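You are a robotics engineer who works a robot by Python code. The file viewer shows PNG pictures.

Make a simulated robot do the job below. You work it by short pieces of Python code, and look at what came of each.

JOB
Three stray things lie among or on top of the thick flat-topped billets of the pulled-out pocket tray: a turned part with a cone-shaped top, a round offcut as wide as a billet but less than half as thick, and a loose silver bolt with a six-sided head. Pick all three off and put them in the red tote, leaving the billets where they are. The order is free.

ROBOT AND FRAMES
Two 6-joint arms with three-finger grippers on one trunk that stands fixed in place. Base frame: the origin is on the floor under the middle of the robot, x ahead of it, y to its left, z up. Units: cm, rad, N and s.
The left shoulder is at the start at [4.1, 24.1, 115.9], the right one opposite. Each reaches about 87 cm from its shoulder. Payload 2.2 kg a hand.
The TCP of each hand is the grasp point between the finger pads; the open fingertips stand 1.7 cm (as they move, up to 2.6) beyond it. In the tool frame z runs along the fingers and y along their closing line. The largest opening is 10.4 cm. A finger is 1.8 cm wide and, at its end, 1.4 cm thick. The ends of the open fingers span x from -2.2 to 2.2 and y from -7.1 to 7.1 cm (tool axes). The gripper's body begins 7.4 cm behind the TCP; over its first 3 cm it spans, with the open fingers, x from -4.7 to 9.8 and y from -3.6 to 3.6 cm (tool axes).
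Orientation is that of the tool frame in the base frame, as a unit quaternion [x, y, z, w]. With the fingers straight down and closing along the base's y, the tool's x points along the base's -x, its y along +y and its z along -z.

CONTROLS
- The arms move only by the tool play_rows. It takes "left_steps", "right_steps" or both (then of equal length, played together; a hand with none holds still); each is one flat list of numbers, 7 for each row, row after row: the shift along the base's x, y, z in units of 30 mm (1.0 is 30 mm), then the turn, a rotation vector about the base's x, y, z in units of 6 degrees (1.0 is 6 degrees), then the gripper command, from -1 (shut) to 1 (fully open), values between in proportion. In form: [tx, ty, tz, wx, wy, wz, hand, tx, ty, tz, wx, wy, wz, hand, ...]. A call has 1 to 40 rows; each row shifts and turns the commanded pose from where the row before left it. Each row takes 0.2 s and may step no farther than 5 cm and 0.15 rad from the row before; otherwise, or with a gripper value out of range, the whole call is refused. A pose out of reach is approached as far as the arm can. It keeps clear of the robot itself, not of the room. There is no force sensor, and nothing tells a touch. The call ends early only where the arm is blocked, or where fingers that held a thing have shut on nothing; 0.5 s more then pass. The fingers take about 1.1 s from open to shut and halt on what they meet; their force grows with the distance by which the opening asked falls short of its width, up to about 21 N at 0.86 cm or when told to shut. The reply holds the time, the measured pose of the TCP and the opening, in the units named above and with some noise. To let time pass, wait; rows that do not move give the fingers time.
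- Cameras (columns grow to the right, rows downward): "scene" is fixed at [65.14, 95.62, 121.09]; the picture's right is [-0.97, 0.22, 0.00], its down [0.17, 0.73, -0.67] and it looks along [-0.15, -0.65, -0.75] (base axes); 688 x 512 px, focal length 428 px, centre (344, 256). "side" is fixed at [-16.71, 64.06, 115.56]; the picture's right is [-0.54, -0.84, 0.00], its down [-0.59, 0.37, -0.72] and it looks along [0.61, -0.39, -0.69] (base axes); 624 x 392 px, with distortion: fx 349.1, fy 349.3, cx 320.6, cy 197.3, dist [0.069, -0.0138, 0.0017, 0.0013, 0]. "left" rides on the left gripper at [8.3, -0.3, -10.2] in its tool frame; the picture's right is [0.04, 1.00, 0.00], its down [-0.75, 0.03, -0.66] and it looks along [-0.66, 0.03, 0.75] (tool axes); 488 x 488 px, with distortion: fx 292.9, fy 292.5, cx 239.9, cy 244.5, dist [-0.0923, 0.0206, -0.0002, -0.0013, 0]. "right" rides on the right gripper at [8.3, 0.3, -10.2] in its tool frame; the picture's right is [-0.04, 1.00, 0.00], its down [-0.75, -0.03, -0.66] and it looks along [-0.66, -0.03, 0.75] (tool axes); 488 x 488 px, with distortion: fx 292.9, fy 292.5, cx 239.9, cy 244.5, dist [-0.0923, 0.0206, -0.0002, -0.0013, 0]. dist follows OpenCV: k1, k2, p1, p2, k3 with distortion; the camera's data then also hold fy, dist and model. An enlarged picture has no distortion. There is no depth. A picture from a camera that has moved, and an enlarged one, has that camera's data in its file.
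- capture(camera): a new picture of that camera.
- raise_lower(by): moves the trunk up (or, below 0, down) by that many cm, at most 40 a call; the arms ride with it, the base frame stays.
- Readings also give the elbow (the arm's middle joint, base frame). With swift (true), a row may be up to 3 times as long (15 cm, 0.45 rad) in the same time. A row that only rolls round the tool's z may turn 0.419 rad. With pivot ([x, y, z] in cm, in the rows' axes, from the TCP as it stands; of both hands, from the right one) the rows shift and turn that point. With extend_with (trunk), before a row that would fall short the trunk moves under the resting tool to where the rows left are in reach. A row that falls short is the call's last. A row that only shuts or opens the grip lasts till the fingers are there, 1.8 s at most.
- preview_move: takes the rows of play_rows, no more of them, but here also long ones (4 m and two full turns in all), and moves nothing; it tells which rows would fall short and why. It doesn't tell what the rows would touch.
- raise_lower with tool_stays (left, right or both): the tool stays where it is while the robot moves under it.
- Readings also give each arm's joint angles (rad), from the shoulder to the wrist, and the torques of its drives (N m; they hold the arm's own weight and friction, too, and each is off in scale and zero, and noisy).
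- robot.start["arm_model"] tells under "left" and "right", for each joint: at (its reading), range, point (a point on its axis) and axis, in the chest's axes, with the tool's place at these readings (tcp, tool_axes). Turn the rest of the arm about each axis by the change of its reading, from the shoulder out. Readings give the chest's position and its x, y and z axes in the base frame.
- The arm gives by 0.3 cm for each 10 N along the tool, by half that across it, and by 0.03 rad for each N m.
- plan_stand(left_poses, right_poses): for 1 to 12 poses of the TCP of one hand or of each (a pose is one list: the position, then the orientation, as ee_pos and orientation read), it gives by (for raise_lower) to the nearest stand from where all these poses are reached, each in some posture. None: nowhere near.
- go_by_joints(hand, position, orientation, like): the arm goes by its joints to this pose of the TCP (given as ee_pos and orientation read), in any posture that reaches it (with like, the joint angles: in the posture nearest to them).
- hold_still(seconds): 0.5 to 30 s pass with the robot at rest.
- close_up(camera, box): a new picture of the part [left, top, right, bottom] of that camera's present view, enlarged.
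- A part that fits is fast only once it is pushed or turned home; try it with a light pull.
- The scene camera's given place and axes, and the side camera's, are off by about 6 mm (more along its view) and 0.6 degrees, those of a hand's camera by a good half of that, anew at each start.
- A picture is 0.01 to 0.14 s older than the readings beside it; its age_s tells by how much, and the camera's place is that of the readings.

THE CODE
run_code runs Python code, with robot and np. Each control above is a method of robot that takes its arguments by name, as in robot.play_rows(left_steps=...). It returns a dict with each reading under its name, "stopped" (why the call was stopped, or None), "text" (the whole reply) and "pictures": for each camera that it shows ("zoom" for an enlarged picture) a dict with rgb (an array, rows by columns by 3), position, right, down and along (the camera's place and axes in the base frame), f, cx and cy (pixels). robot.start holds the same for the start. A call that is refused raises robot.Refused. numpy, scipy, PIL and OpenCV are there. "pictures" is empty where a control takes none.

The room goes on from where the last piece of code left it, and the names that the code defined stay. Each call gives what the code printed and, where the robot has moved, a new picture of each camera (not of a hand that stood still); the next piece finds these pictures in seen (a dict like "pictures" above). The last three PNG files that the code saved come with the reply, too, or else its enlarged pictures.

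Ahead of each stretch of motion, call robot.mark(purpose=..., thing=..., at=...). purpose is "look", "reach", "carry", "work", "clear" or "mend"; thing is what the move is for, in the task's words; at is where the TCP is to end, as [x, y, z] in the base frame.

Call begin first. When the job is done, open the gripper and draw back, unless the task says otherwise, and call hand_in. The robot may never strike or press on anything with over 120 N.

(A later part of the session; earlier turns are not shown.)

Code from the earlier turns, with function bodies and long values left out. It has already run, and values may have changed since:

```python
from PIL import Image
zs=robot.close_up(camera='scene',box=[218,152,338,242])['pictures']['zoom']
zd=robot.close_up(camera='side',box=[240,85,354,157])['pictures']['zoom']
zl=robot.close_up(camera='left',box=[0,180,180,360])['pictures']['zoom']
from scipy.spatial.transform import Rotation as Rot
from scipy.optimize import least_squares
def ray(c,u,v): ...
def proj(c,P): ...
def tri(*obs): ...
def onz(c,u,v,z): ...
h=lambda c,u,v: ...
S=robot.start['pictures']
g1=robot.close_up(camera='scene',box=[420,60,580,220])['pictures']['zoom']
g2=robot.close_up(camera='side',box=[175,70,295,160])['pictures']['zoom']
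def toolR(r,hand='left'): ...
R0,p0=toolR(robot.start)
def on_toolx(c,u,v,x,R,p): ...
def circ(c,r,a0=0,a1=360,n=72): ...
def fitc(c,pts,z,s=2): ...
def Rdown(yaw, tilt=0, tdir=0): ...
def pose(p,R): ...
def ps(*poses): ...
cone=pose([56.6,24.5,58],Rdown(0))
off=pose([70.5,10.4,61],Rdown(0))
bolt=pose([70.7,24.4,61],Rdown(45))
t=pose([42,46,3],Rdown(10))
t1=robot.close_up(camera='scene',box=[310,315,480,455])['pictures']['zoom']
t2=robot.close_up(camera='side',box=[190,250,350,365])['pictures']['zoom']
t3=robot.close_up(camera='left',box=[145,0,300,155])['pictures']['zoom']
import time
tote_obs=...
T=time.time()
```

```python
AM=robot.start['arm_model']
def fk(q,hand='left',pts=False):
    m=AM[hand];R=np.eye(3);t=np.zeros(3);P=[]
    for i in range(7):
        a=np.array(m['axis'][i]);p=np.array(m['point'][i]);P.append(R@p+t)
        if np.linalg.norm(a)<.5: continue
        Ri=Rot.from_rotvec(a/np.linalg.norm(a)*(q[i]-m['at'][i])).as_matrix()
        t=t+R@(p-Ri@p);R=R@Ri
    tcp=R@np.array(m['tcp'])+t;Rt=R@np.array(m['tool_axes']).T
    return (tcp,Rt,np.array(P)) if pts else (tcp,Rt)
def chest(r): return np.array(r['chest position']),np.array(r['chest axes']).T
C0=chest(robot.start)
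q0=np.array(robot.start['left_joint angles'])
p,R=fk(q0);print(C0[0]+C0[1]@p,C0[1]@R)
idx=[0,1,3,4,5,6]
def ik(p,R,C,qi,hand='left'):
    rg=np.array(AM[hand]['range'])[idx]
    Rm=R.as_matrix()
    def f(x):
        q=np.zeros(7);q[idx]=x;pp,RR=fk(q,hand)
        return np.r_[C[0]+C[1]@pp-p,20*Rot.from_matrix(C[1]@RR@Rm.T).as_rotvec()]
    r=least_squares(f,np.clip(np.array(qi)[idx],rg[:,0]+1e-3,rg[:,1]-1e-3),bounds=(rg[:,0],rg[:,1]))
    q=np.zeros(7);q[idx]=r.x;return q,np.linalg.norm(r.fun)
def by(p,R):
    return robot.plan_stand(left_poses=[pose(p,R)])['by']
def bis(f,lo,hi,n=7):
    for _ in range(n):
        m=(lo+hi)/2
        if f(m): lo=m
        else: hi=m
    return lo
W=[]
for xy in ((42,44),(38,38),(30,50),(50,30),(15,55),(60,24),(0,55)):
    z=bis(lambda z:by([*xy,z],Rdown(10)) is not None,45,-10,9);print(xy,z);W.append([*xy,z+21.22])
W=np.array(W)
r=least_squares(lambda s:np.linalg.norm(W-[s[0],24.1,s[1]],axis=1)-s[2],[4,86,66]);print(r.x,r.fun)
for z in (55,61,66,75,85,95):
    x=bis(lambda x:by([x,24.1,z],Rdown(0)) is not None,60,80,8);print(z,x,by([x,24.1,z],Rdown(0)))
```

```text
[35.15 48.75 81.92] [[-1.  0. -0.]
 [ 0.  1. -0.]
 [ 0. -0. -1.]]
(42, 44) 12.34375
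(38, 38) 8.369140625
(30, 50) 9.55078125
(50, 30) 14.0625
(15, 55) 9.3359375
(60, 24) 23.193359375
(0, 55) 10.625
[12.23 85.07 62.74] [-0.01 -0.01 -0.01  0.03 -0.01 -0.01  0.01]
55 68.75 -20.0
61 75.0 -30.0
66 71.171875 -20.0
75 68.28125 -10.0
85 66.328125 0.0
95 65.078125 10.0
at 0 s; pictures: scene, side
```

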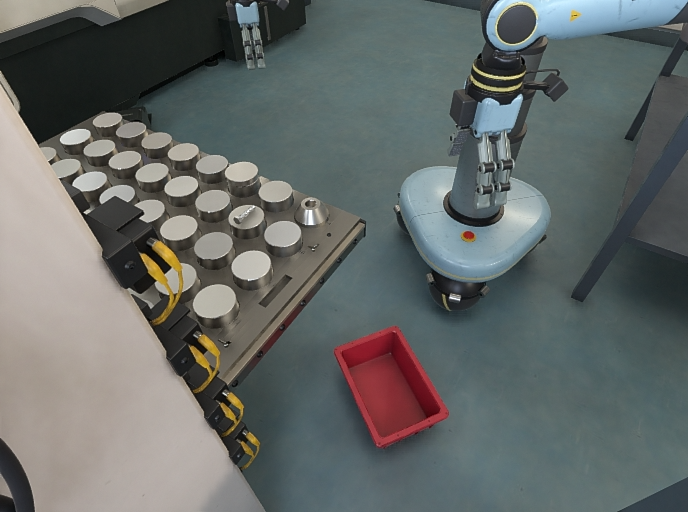

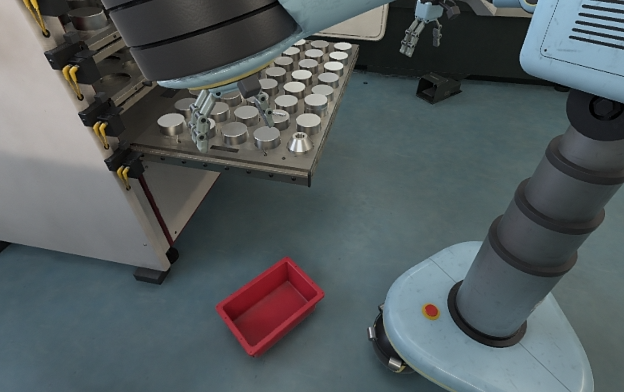

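```python
from scipy.interpolate import PchipInterpolator, CubicSpline
last=robot.start
def cur(): return np.array(last['left_ee_pos'],float),Rot.from_quat(last['left_orientation'])
def gcmd(w): return float(np.clip(w/10.4*2-1,-1,1))
def bez(P,n=200):
    P=np.array(P,float);t=np.linspace(0,1,n)[:,None,None];Q=np.repeat(P[None],n,0)
    while Q.shape[1]>1: Q=Q[:,:-1]*(1-t)+Q[:,1:]*t
    return Q[:,0]
def mkrows(ctrl,R1,n,g0,g1=None,start=None,rspan=(0,1),gspan=(0,1)):
    p,Ra=start or cur()
    if g1 is None:g1=g0
    if R1 is None:R1=Ra
    B=bez([p]+[np.array(c,float) for c in ctrl]);L=np.r_[0,np.cumsum(np.linalg.norm(np.diff(B,axis=0),axis=1))]
    s=(1-np.cos(np.linspace(0,np.pi,n+1)))/2
    P=np.stack([np.interp(s*L[-1],L,B[:,i]) for i in range(3)],1)
    rv=(R1*Ra.inv()).as_rotvec();sr=np.clip((s-rspan[0])/(rspan[1]-rspan[0]),0,1);sg=np.clip((s-gspan[0])/(gspan[1]-gspan[0]),0,1)
    rows=[]
    for i in range(n):
        rows+=list((P[i+1]-P[i])/3)+list(rv*(sr[i+1]-sr[i])/np.radians(6))+[g0+(g1-g0)*sg[i+1]]
    return [float(x) for x in rows],P,[Rot.from_rotvec(rv*x)*Ra for x in sr]
def simq(P,Rs,C=None,q=None,every=1):
    C=C or chest(last);q=np.array(last['left_joint angles']) if q is None else q
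    for i,(p,R) in enumerate(zip(P,Rs)):
        q,e=ik(p,R,C,q)
        if i%every==0 or i==len(P)-1: print(p,q[idx],round(e,2),'elbow',C[0]+C[1]@fk(q,pts=True)[2][3])
    return q
def show(r):
    global last
    last=r;print(r['text'])
rows,P,Rs=mkrows([[56.6,24.8,80]],Rdown(0),12,1,gcmd(8.7))
simq(P,Rs)
print(robot.preview_move(left_steps=rows)['text'])
```

```text
[35.32 48.91 82.  ] [-0.19  1.41  1.96  1.32 -1.38  0.39] 0.0 elbow [  5.57  58.03 109.87]
[35.68 48.5  81.97] [-0.12  1.32  1.96  1.27 -1.48  0.38] 0.0 elbow [  5.37  57.4  106.99]
[36.75 47.29 81.87] [ 0.01  1.15  1.95  1.15 -1.65  0.35] 0.0 elbow [  6.03  55.51 101.77]
[38.44 45.38 81.71] [ 0.13  0.97  1.94  1.02 -1.82  0.31] 0.0 elbow [ 8.06 52.4  96.57]
[40.64 42.88 81.5 ] [ 0.25  0.78  1.91  0.85 -1.97  0.26] 0.0 elbow [11.07 48.25 92.28]
[43.21 39.98 81.26] [ 0.31  0.64  1.88  0.73 -2.01  0.21] 0.87 elbow [13.33 44.69 89.81]
[45.96 36.86 81.  ] [ 0.37  0.51  1.84  0.6  -2.01  0.16] 1.93 elbow [15.55 40.82 88.  ]
[48.71 33.73 80.74] [ 0.44  0.36  1.76  0.43 -2.01  0.09] 2.49 elbow [18.27 36.21 86.89]
[51.28 30.83 80.5 ] [ 0.52  0.22  1.66  0.26 -2.01  0.03] 2.42 elbow [21.13 31.66 86.9 ]
[53.48 28.33 80.29] [ 0.6   0.12  1.56  0.13 -2.01  0.  ] 1.86 elbow [23.58 28.24 87.77]
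[55.17 26.42 80.13] [ 0.66  0.06  1.47  0.06 -2.01 -0.01] 1.18 elbow [25.33 26.14 88.84]
[56.24 25.21 80.03] [ 0.7   0.03  1.41  0.02 -2.01 -0.  ] 0.65 elbow [26.36 25.02 89.62]
[56.6 24.8 80. ] [ 0.71  0.02  1.39  0.01 -2.01 -0.  ] 0.45 elbow [26.7  24.67 89.9 ]
left hand would fall short: row 5, 6, 7, 8, 9, 10, 11 (row 5: joint 5 at its end (1 is at the shoulder); short by 2.1 cm and 0.017 rad; the last pose is in reach with the trunk moved by 5.0 cm; with extend_with the robot looks for a place from which the rows are in reach)
at 0 s; pictures: scene, side
```

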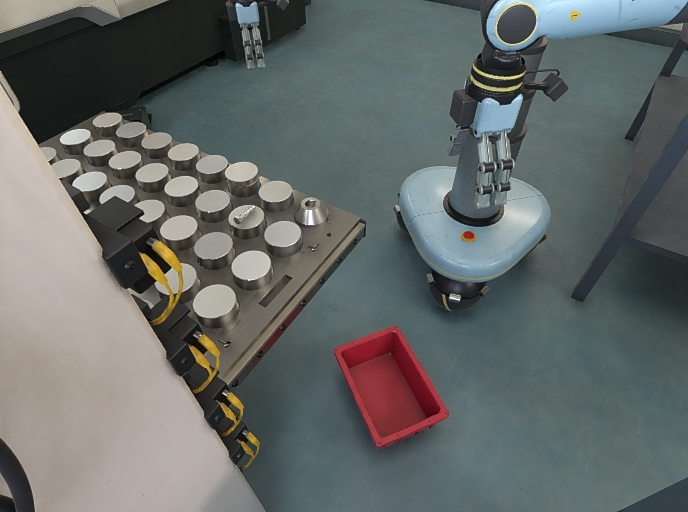

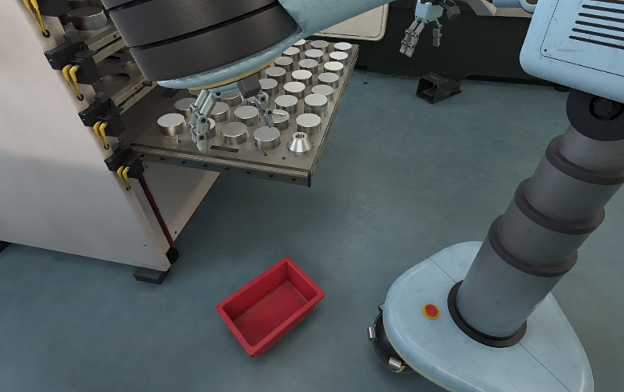

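```python
rows,P,Rs=mkrows([[45,38,73],[56.6,24.8,72]],Rdown(0),14,1,gcmd(8.7))
simq(P,Rs)
print(robot.preview_move(left_steps=rows)['text'])
```

```text
[35.32 48.91 82.  ] [-0.19  1.41  1.96  1.32 -1.38  0.39] 0.0 elbow [  5.57  58.03 109.87]
[35.56 48.64 81.78] [-0.13  1.34  1.96  1.27 -1.46  0.38] 0.0 elbow [  5.33  57.51 107.43]
[36.28 47.83 81.13] [-0.04  1.19  1.95  1.17 -1.59  0.35] 0.0 elbow [  5.53  55.98 102.81]
[37.45 46.51 80.14] [ 0.05  1.03  1.93  1.05 -1.72  0.31] 0.0 elbow [ 6.59 53.49 98.01]
[39.03 44.72 78.89] [ 0.14  0.86  1.89  0.9  -1.83  0.25] 0.0 elbow [ 8.35 50.16 93.7 ]
[40.97 42.53 77.53] [ 0.21  0.7   1.85  0.74 -1.91  0.19] 0.0 elbow [10.54 46.24 90.24]
[43.18 40.03 76.19] [ 0.28  0.55  1.79  0.59 -1.96  0.12] 0.0 elbow [12.91 42.06 87.8 ]
[45.55 37.34 74.97] [ 0.35  0.42  1.72  0.44 -1.97  0.06] 0.0 elbow [15.29 37.98 86.38]
[47.97 34.61 73.95] [ 0.41  0.3   1.63  0.31 -1.96  0.02] 0.0 elbow [17.55 34.29 85.83]
[50.29 31.97 73.18] [ 0.47  0.21  1.54  0.2  -1.93 -0.01] 0.0 elbow [19.63 31.17 85.94]
[52.39 29.59 72.64] [ 0.53  0.13  1.45  0.13 -1.9  -0.02] 0.0 elbow [21.45 28.69 86.47]
[54.16 27.58 72.3 ] [ 0.58  0.08  1.37  0.07 -1.87 -0.02] 0.0 elbow [22.98 26.84 87.2 ]
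[55.49 26.06 72.11] [ 0.62  0.04  1.3   0.04 -1.84 -0.01] 0.0 elbow [24.14 25.58 87.91]
[56.32 25.12 72.03] [ 0.64  0.02  1.26  0.02 -1.82 -0.01] 0.0 elbow [24.87 24.85 88.42]
[56.6 24.8 72. ] [ 0.65  0.01  1.24  0.01 -1.81 -0.  ] 0.0 elbow [25.12 24.61 88.6 ]
every row is in reach
at 0 s; pictures: scene, side
```

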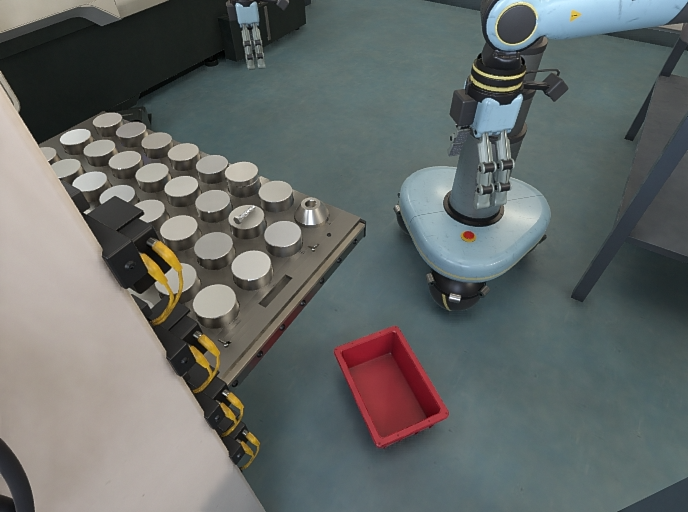

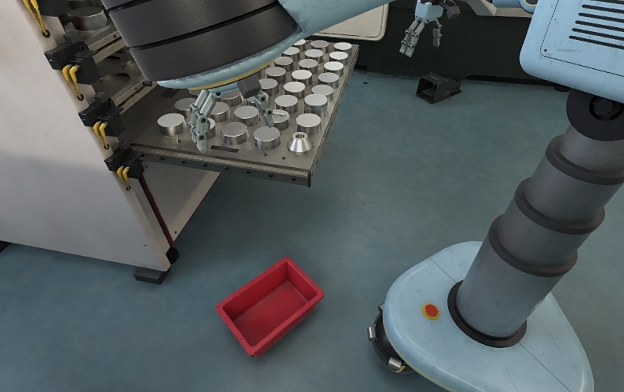

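```python
def save(n,z,s=2):
    im=Image.fromarray(z['rgb']); im.resize((im.width*s,im.height*s),Image.LANCZOS).save(n+'.png')
def zoom_at(cam,P,half,name=None):
    c=robot.capture(camera=cam)['pictures'][cam]
    u,v=proj(c,P)[0];H,W=c['rgb'].shape[:2];hv=half*H/W
    u=np.clip(u,half,W-half);v=np.clip(v,hv,H-hv)
    z=robot.close_up(camera=cam,box=[int(u-half),int(v-hv),int(u+half),int(v+hv)])['pictures']['zoom']
    if name: save(name,z)
    return z
robot.mark(purpose='reach',thing='turned part with a cone-shaped top',at=[56.6,24.8,58.0])
show(robot.play_rows(left_steps=rows))
rA=last
a_full=robot.capture(camera='left')['pictures']['left'];save('a_full',a_full)
a_cone=zoom_at('left',[56.6,24.5,57],70,'a_cone')
a_side=zoom_at('side',[60,24.5,66],60,'a_side')
```

```text
time_s: 3.3
left_ee_pos: [56.74, 24.71, 71.94]
left_orientation: [0.001, 1.0, 0.0, 0.0]
left_width: 8.87
left_joint angles: [0.649, 0.01, 0.0, 1.244, 0.009, -1.812, -0.005]
left_joint torques: [20.66, 1.61, 0.17, 5.37, -0.1, -0.12, -0.13]
left_elbow: [25.17, 24.48, 88.72]
right_ee_pos: [62.83, -24.14, 72.32]
right_orientation: [0.0, 1.0, 0.0, 0.0]
right_width: 10.42
right_joint angles: [0.89, 0.0, 0.0, 0.834, 0.0, -1.642, 0.0]
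right_joint torques: [20.96, -0.3, 0.17, 8.46, 0.21, 0.11, 0.12]
right_elbow: [30.86, -24.02, 94.85]
left joints allow a turn about the tool's z of: [2.967, -2.967]
trunk travel left (down, up): [-35.2, 38.9]
chest position: [2.11, -0.0, 115.99]
chest axes: [[0.9966, 0.0, -0.0823], [0.0, 1.0, 0.0001], [0.0823, -0.0001, 0.9966]]
at 3 s; pictures: scene, left, side, a_full.png, a_cone.png, a_side.png
```

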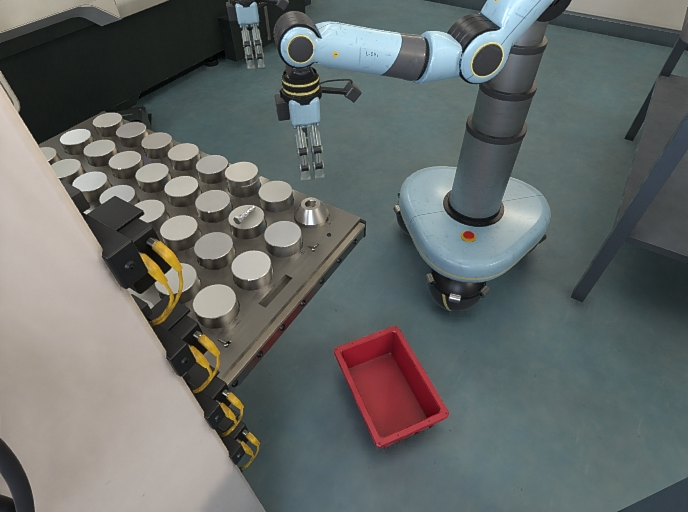

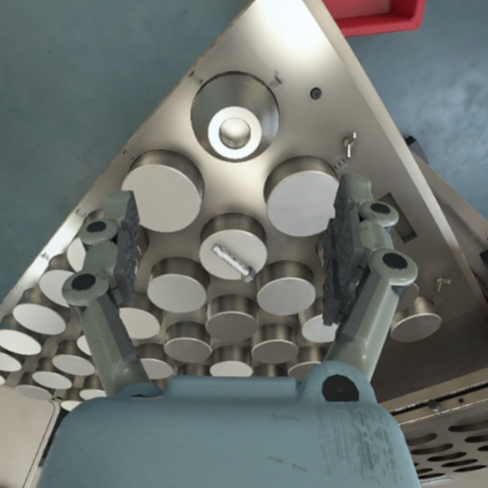

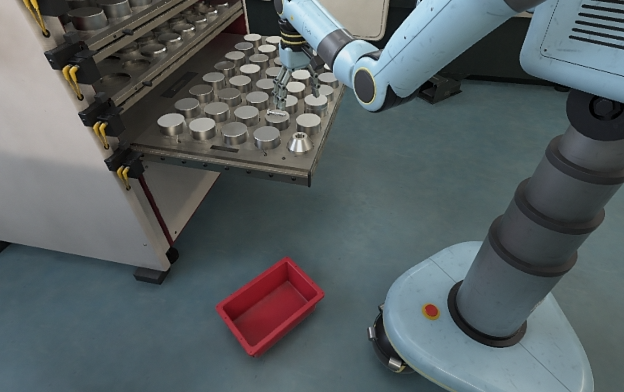

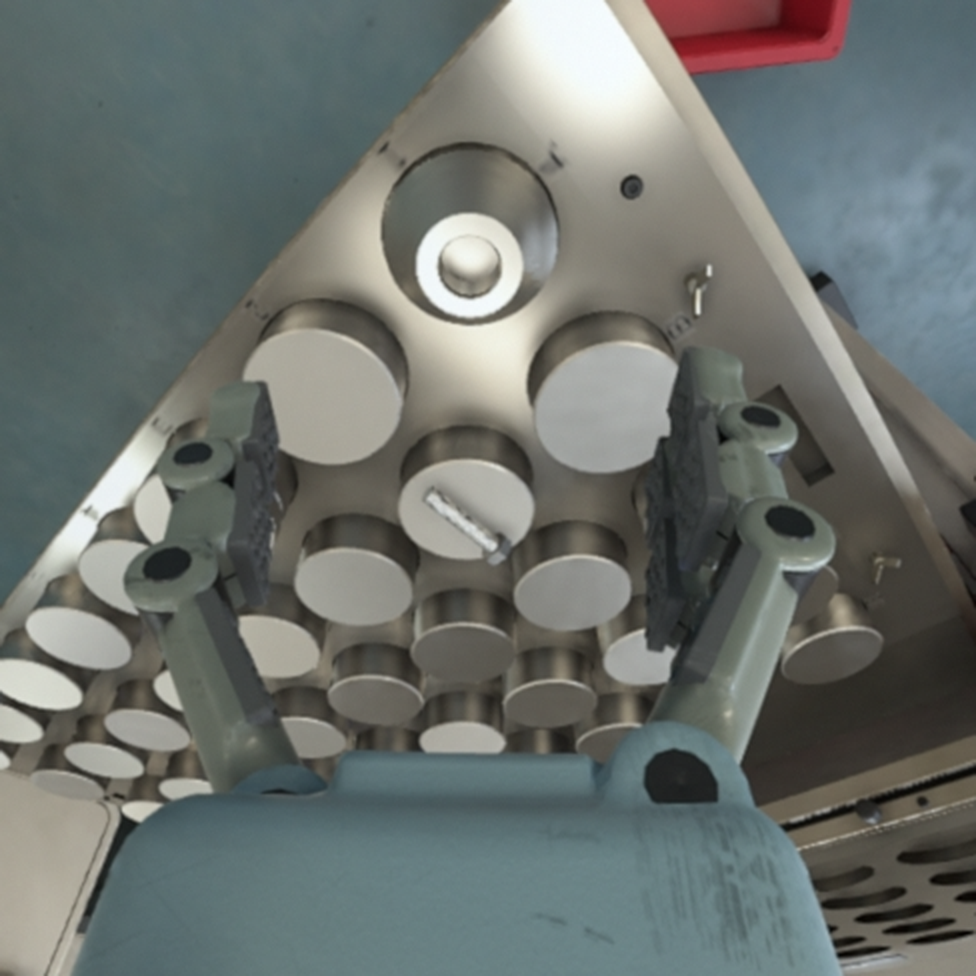

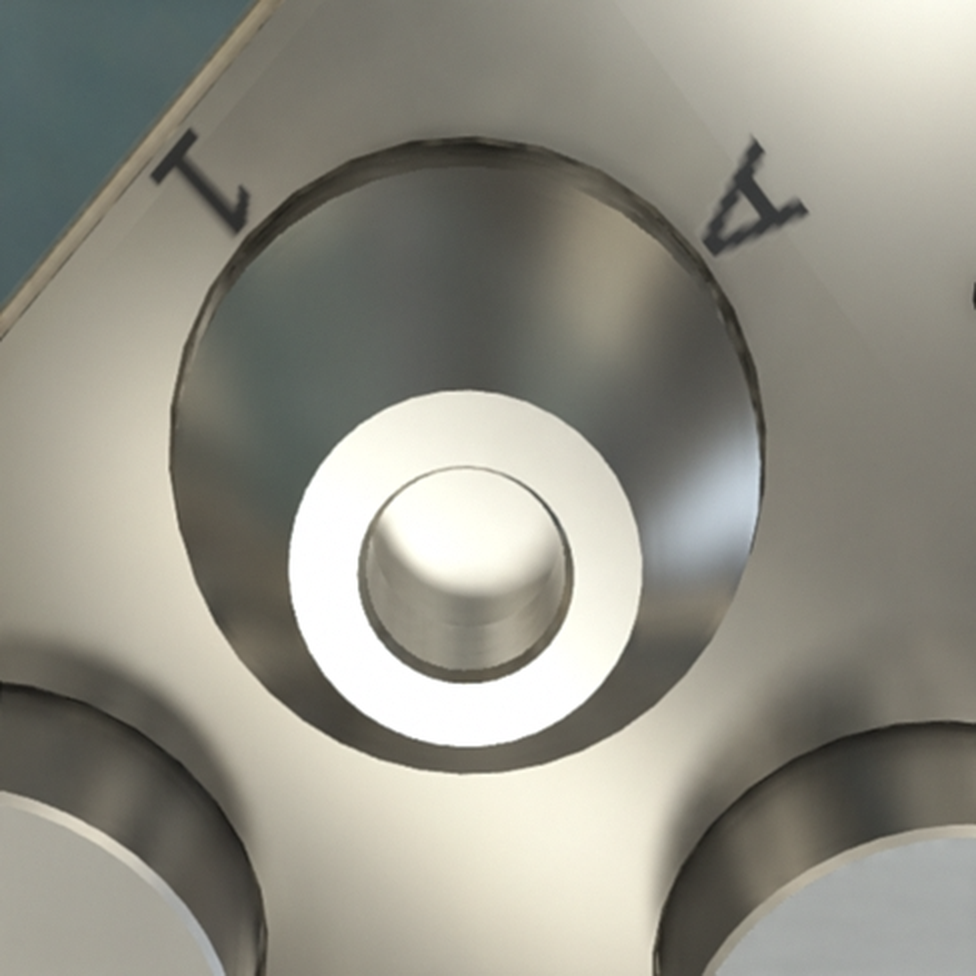

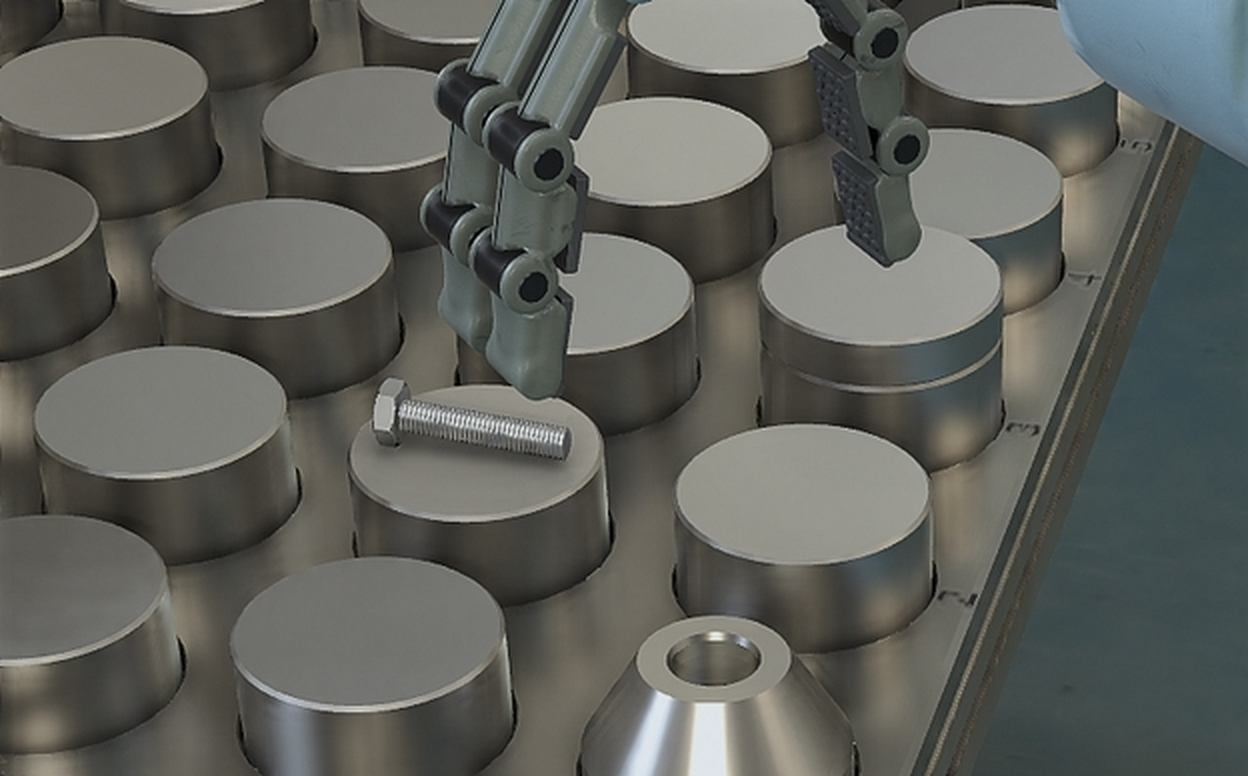

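```python
a_mid=zoom_at('left',[66,24.5,58],122)
a_bolt=zoom_at('left',[70.7,24.4,58.5],42)
a_scene=zoom_at('scene',[58,26,66],70)
show(robot.raise_lower(by=-8))
rB=last
b_full=robot.capture(camera='left')['pictures']['left']
b_cone=zoom_at('left',[56.6,24.5,59],140,'b_cone')
b_side=zoom_at('side',[57,24.5,61],52,'b_side')
b_scene=zoom_at('scene',[57,24.5,61],57,'b_scene')
```

```text
time_s: 4.8
left_ee_pos: [56.55, 24.53, 64.04]
left_orientation: [0.001, 1.0, 0.0, 0.001]
left_width: 8.87
left_joint angles: [0.66, 0.012, 0.0, 1.335, 0.01, -1.85, -0.005]
left_joint torques: [20.01, 1.97, -0.3, 5.43, -0.22, -0.01, -0.12]
left_elbow: [25.36, 24.6, 79.71]
right_ee_pos: [62.88, -24.09, 64.4]
right_orientation: [0.0, 1.0, 0.0, 0.0]
right_width: 10.42
right_joint angles: [0.883, 0.0, 0.0, 0.962, 0.0, -1.705, 0.0]
right_joint torques: [19.54, -0.5, 0.27, 8.6, 0.17, 0.19, 0.14]
right_elbow: [31.01, -23.99, 84.37]
trunk travel left (down, up): [-27.2, 46.9]
chest position: [3.61, 0.13, 108.01]
chest axes: [[0.99, 0.0, -0.1411], [0.0, 1.0, 0.0], [0.1411, 0.0, 0.99]]
at 5 s; pictures: scene, right, left, side, b_cone.png, b_side.png, b_scene.png
```

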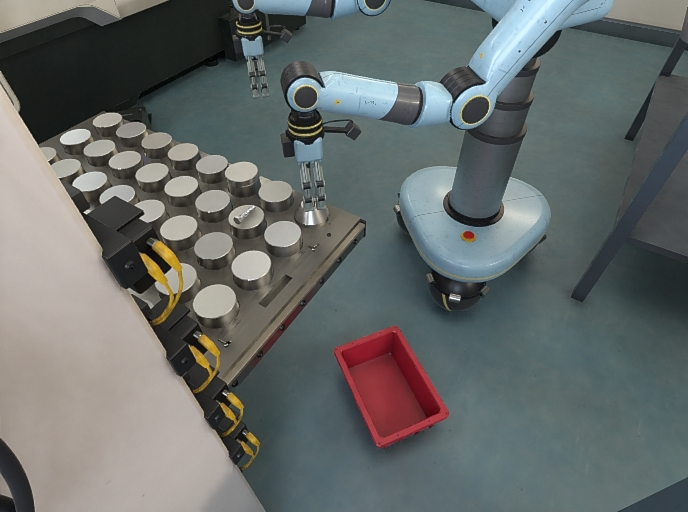

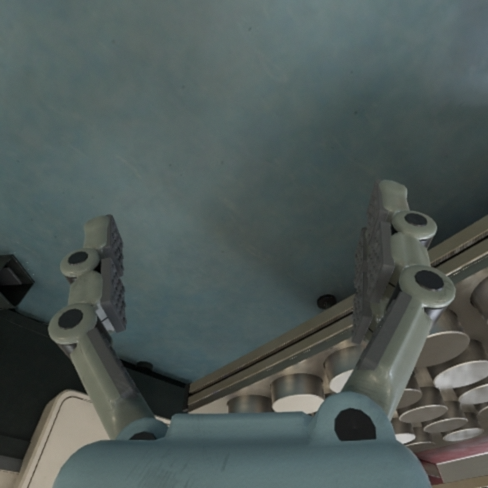

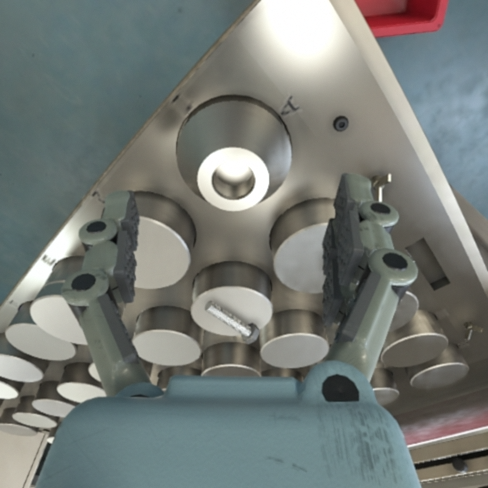

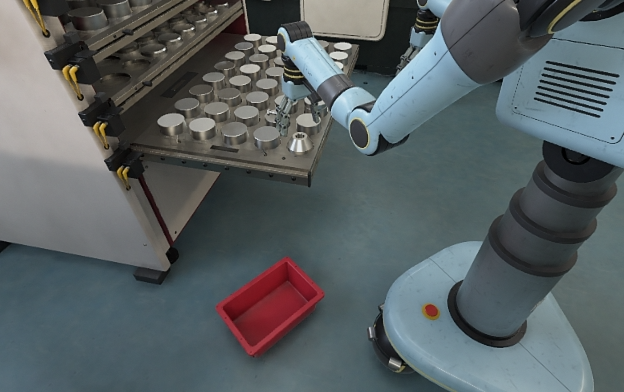

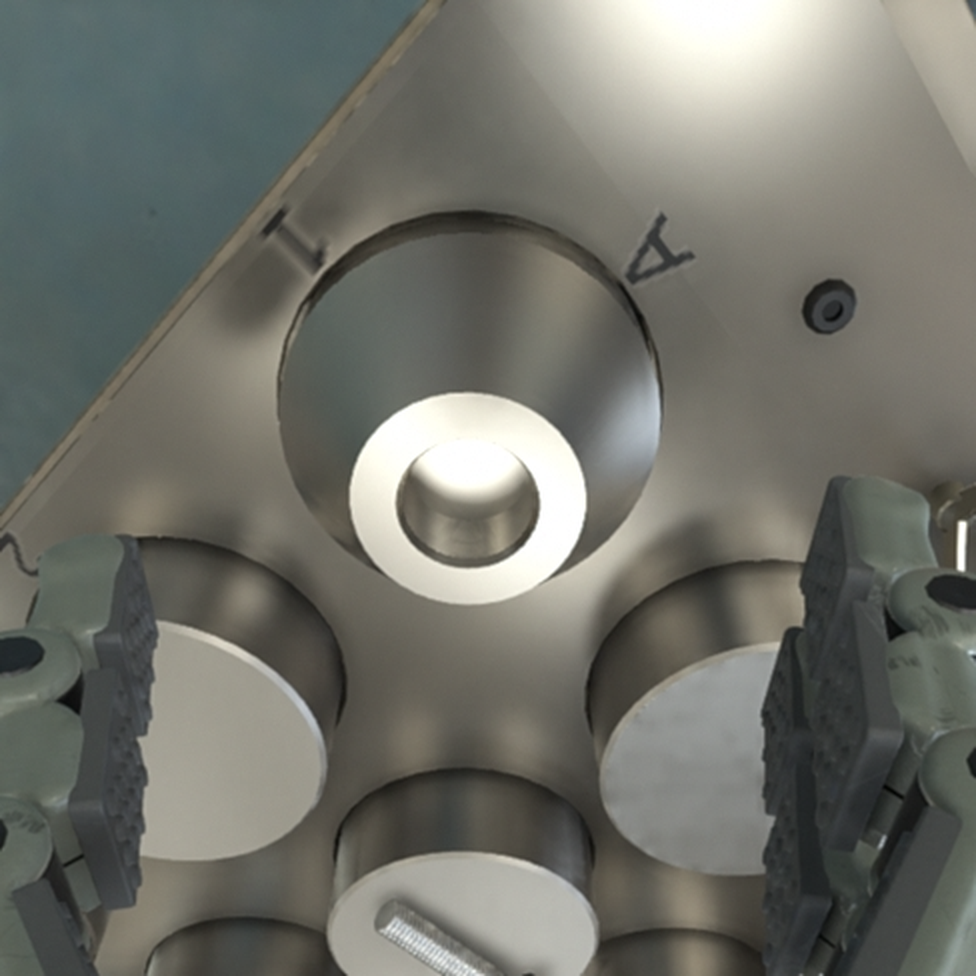

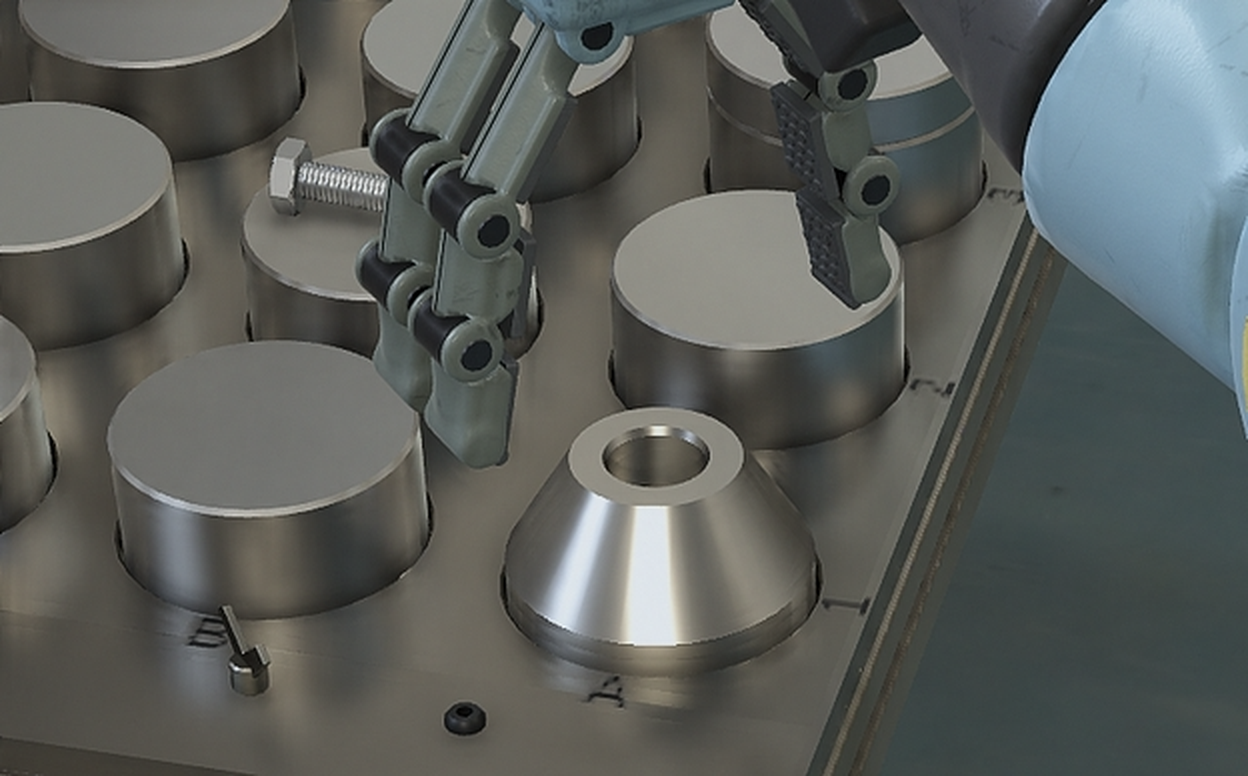

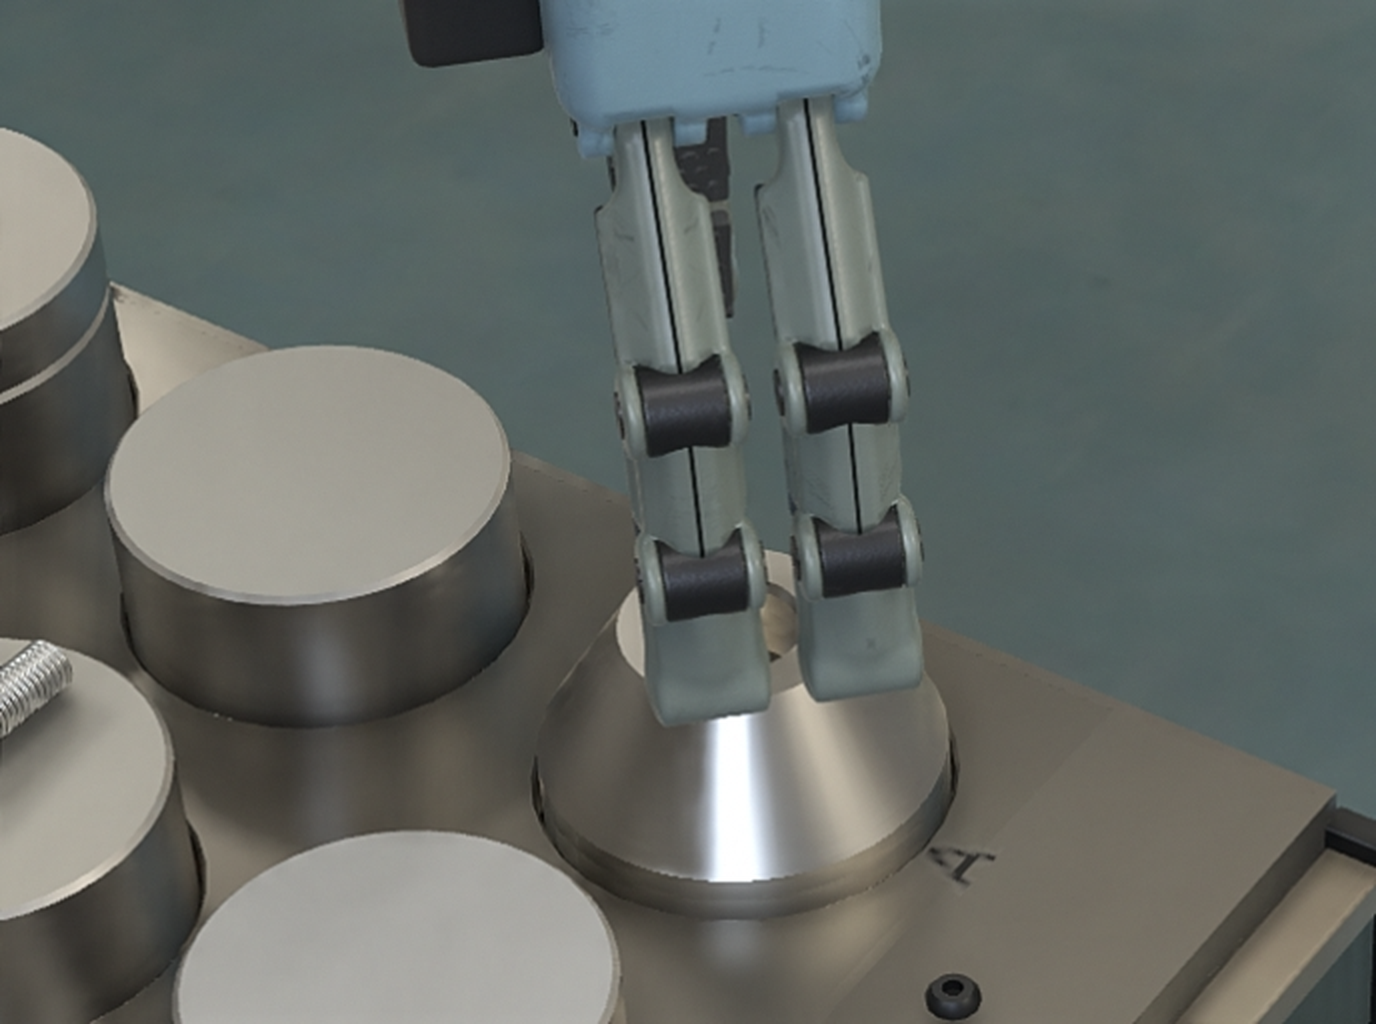

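```python
def adj(c,d):
    A=np.array([c['right'],c['down'],c['along']]).T
    A2=A@Rot.from_rotvec(d[3:]).as_matrix();c2=dict(c)
    c2.update(position=np.array(c['position'])+A@d[:3],right=A2[:,0],down=A2[:,1],along=A2[:,2]);return c2
CO=[ # circle, camname, cam, pts (2x px)
('ctop','scene',zs,[(950,594),(1062,517),(1170,585),(1058,660)]),
('ctop','side',b_side,[(569,457),(656,407),(744,456),(656,505)]),
('ctop','left',a_cone,[(289,570),(466,390),(642,571),(466,747)]),
('ctop','left',b_cone,[(350,499),(468,392),(586,500),(468,604)]),
('csh','scene',zs,[(930,797),(1060,832),(1200,792)]),
('csh','side',b_side,[(560,626),(660,646),(760,624)]),
('csh','left',a_cone,[(466,773),(466,167)]),
('pock','scene',zs,[(870,738),(1060,869),(1274,718)]),
('pock','side',b_side,[(500,583),(822,578),(660,677)]),
('pock','left',a_cone,[(169,445),(470,137),(767,440)]),
('pock','left',b_cone,[(277,390),(470,210),(664,395)]),
('A2','scene',zs,[(467,465),(680,325),(852,436),(640,572)]),
('A2','side',a_side,[(674,494),(802,423),(931,494),(802,565)]),
('A2','left',a_full,[(330,464),(404,398),(322,328)]),
('A2','left',zl,[(177,456),(250,406)]),
('B1','scene',zs,[(533,945),(760,784),(955,915)]),
('B1','side',b_side,[(107,436),(270,340),(260,518)]),
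('B1','left',a_full,[(533,410),(605,473),(615,339)]),
('B1','left',zl,[(840,507),(750,575),(700,420)]),
('B2','scene',zs,[(125,763),(350,602),(532,718),(305,878)]),
('B2','side',a_side,[(348,456),(605,452),(480,523)]),
('B2','left',a_full,[(398,509),(535,511),(467,459),(460,559)]),
('off','scene',zs,[(85,245),(300,110),(462,205),(250,339)]),
('off','side',zd,[(698,157),(827,92),(955,157),(827,222)]),
('off','left',zl,[(39,623),(105,581),(205,714)]),
]
PO=[('screw','scene',zs,(1268,932)),('screw','side',b_side,(464,712)),('screw','left',b_cone,(832,310)),('screw','left',a_full,(632,187)),('screw','left',zl,(674,227)),
('Atip','scene',zs,(1245,803)),('Atip','left',a_cone,(708,248)),('Atip','left',b_cone,(628,280))]
for i,(a,b,c) in enumerate(tote_obs): PO+=[('t%d'%i,'scene',t1,a),('t%d'%i,'side',t2,b),('t%d'%i,'left',t3,c)]
TO=[] # tool points: name, cam, pic, uv, reading, mirror
for n,a,b in (('piv',(681,775),(479,207)),('k1',(822,537),(348,434)),('k2',(804,430),(334,581)),('sk1',(136,578),(861,246)),('sk2',(151,466),(918,363))):
    TO+=[(n,'left',S['left'],a,robot.start,1),(n,'side',g2,b,robot.start,1)]
TO+=[('k1','scene',g1,(561,694),robot.start,-1),('k2','scene',g1,(548,834),robot.start,-1),('piv','scene',g1,(533,461),robot.start,-1)]
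for n,a,b,c in (('K1',(789,521),(547,163),(492,232)),('K2',(761,416),(532,286),(476,355)),('SK1',(167,563),(884,41),(851,84)),('SK2',(193,454),(907,147),(875,190))):
    TO+=[(n,'left',a_full,a,rA,1),(n,'side',a_side,b,rA,1),(n,'side',b_side,c,rB,1)]
TO+=[('piv','side',b_side,(597,35),rB,1),('K1','scene',b_scene,(619,413),rB,-1),('K1','scene',b_scene,(908,373),rB,1),('K2','scene',b_scene,(640,588),rB,-1),('K2','scene',b_scene,(921,546),rB,1)]
cn=['ctop','csh','pock','A2','B1','B2','off'];c0=[[56.6,24.5,59,2.1],[56.6,24.5,56.2,3.85],[56.6,24.5,55.4,4],[63.6,17.4,58.2,3.85],[63.7,31.4,58.2,3.85],[70.7,24.4,58.2,3.85],[70.5,10.4,59.7,3.85]]
pn=['screw','Atip','t0','t1','t2','t3'];pp0=[[54,31.4,55.7],[54,28,55.4],[35,30,11],[54,33,11],[49,61,11],[30,58,11]]
tn=['piv','k1','k2','sk1','sk2','K1','K2','SK1','SK2'];tp0=[[2.3,1.7,-7.7],[2.3,5,-4],[2.3,6,-1.3],[1,-5.7,-4],[1,-6.7,-1.3],[2.3,4.5,-4],[2.3,5,-1.3],[1,-5.2,-4],[1,-6,-1.3]]
cams=['scene','side','left']
def unp(x):
    D=dict(zip(cams,x[:18].reshape(3,6)));k=18
    C=dict(zip(cn,x[k:k+4*len(cn)].reshape(-1,4)));k+=4*len(cn)
    Pn=dict(zip(pn,x[k:k+3*len(pn)].reshape(-1,3)));k+=3*len(pn)
    return D,C,Pn,dict(zip(tn,x[k:].reshape(-1,3)))
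def res(x):
    D,C,Pn,Tn=unp(x);r=[]
    for k,s in (('scene',1),('side',1),('left',.55)): r+=list(D[k]/(s*np.array([.4,.4,.7,.007,.007,.007])))
    for n,k,c,pts in CO:
        c=adj(c,D[k])
        for u,v in pts: r.append((np.linalg.norm(onz(c,u/2,v/2,C[n][2])[:2]-C[n][:2])-C[n][3])/.05)
    def pr(c,P,uv,s): return list((proj(c,P)[0]-np.array(uv)/2)*np.linalg.norm(P-c['position'])/c['f']/s)
    for n,k,c,uv in PO: r+=pr(adj(c,D[k]),Pn[n],uv,.12 if n[0]=='t' else .05)
    for n,k,c,uv,rd,m in TO:
        R,p=toolR(rd);r+=pr(adj(c,D[k]),p+R@(Tn[n]*[m,1,1]),uv,.07)
    r+=list((C['ctop'][:2]-C['csh'][:2])/.01)+[(C['pock'][2]-Pn['Atip'][2])/.03,(C['A2'][2]-C['B1'][2])/.03,(C['A2'][2]-C['B2'][2])/.03]
    return np.array(r)
sol=least_squares(res,np.r_[np.zeros(18),np.ravel(c0),np.ravel(pp0),np.ravel(tp0)],loss='soft_l1',x_scale='jac')
D,CC,Pn,Tn=unp(sol.x);print(np.sqrt(np.mean(sol.fun**2)),np.abs(sol.fun).max())
for k in D: print(k,D[k][:3],np.degrees(D[k][3:]))
for d in (CC,Pn,Tn):
    for k in d: print(k,d[k])
RB,pB=toolR(rB)
for n,a,b in (('s tip',(133,537),(853,308)),('d tip',(833,478),(506,461))):
    P,e=tri(h(adj(b_cone,D['left']),*a),h(adj(b_side,D['side']),*b));print(n,P,RB.T@(P-pB),e)
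print(b_cone['position'],b_full['position'],a_cone['position'],a_full['position'])
```

```text
0.7288157234316588 3.113618909127762
scene [-0.15  0.33  1.  ] [ 0.44 -0.17  0.13]
side [ 0.2  -0.23 -0.34] [-0.39  0.02 -0.8 ]
left [0.04 0.06 0.06] [ 0.48 -0.01  0.13]
ctop [56.71 24.2  58.73  2.1 ]
csh [56.71 24.2  55.9   3.8 ]
pock [56.7  24.21 55.11  3.98]
A2 [63.69 17.3  58.    3.84]
B1 [63.77 31.31 57.99  3.82]
B2 [70.74 24.4  57.98  3.82]
off [70.56 10.38 59.61  3.82]
screw [54.12 30.99 55.43]
Atip [53.81 27.11 55.11]
t0 [34.76 29.58 10.24]
t1 [53.77 32.97 10.14]
t2 [48.82 61.08 10.06]
t3 [29.81 57.71 10.23]
piv [ 2.24  1.86 -7.57]
k1 [ 2.23  5.   -3.99]
k2 [ 2.25  5.95 -1.13]
sk1 [ 0.8  -5.82 -3.94]
sk2 [ 0.88 -6.74 -1.1 ]
K1 [ 2.33  4.66 -3.7 ]
K2 [ 2.31  5.35 -0.69]
SK1 [ 0.95 -5.35 -3.69]
SK2 [ 1.03 -5.96 -0.79]
s tip [55.65 19.32 61.83] [ 0.89 -5.21  2.21] [0.03 0.03]
d tip [54.41 29.32 61.75] [2.15 4.79 2.29] [0. 0.]
[48.26 24.21 74.12] [48.26 24.21 74.12] [48.38 24.22 82.07] [48.38 24.22 82.07]
at 5 s; pictures: none, as the robot has not moved
```

```python
robot.mark(purpose='reach',thing='turned part with a cone-shaped top',at=[56.7,24.4,57.8])
rows,P,Rs=mkrows([[56.7,24.4,57.8]],Rdown(0),7,gcmd(8.7))
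show(robot.play_rows(left_steps=rows))
rC=last
c_cone=zoom_at('left',[56.7,24.2,56.5],150,'c_cone')
c_side=zoom_at('side',[57,24.5,58],52,'c_side')
c_scene=zoom_at('scene',[57,24.5,58],57,'c_scene')
```

```text
time_s: 6.5
left_ee_pos: [56.74, 24.3, 57.69]
left_orientation: [0.001, 1.0, 0.0, 0.0]
left_width: 8.87
left_joint angles: [0.648, 0.007, 0.0, 1.155, 0.005, -1.662, -0.005]
left_joint torques: [20.34, -0.38, 0.01, 6.32, -0.15, -0.12, -0.08]
left_elbow: [24.49, 24.45, 79.22]
right_ee_pos: [62.96, -24.13, 64.4]
right_orientation: [0.0, 1.0, 0.0, -0.002]
right_width: 10.42
right_joint angles: [0.885, 0.0, 0.0, 0.96, 0.0, -1.705, 0.0]
right_joint torques: [19.79, -0.68, 0.23, 8.67, 0.2, 0.11, 0.11]
right_elbow: [31.01, -23.99, 84.37]
left joints allow a turn about the tool's z of: [2.967, -2.967]
trunk travel left (down, up): [-27.2, 46.9]
chest position: [3.65, 0.13, 108.0]
chest axes: [[0.9899, 0.0, -0.1415], [0.0, 1.0, 0.0], [0.1415, 0.0, 0.9899]]
at 7 s; pictures: scene, left, side, c_cone.png, c_side.png, c_scene.png
```

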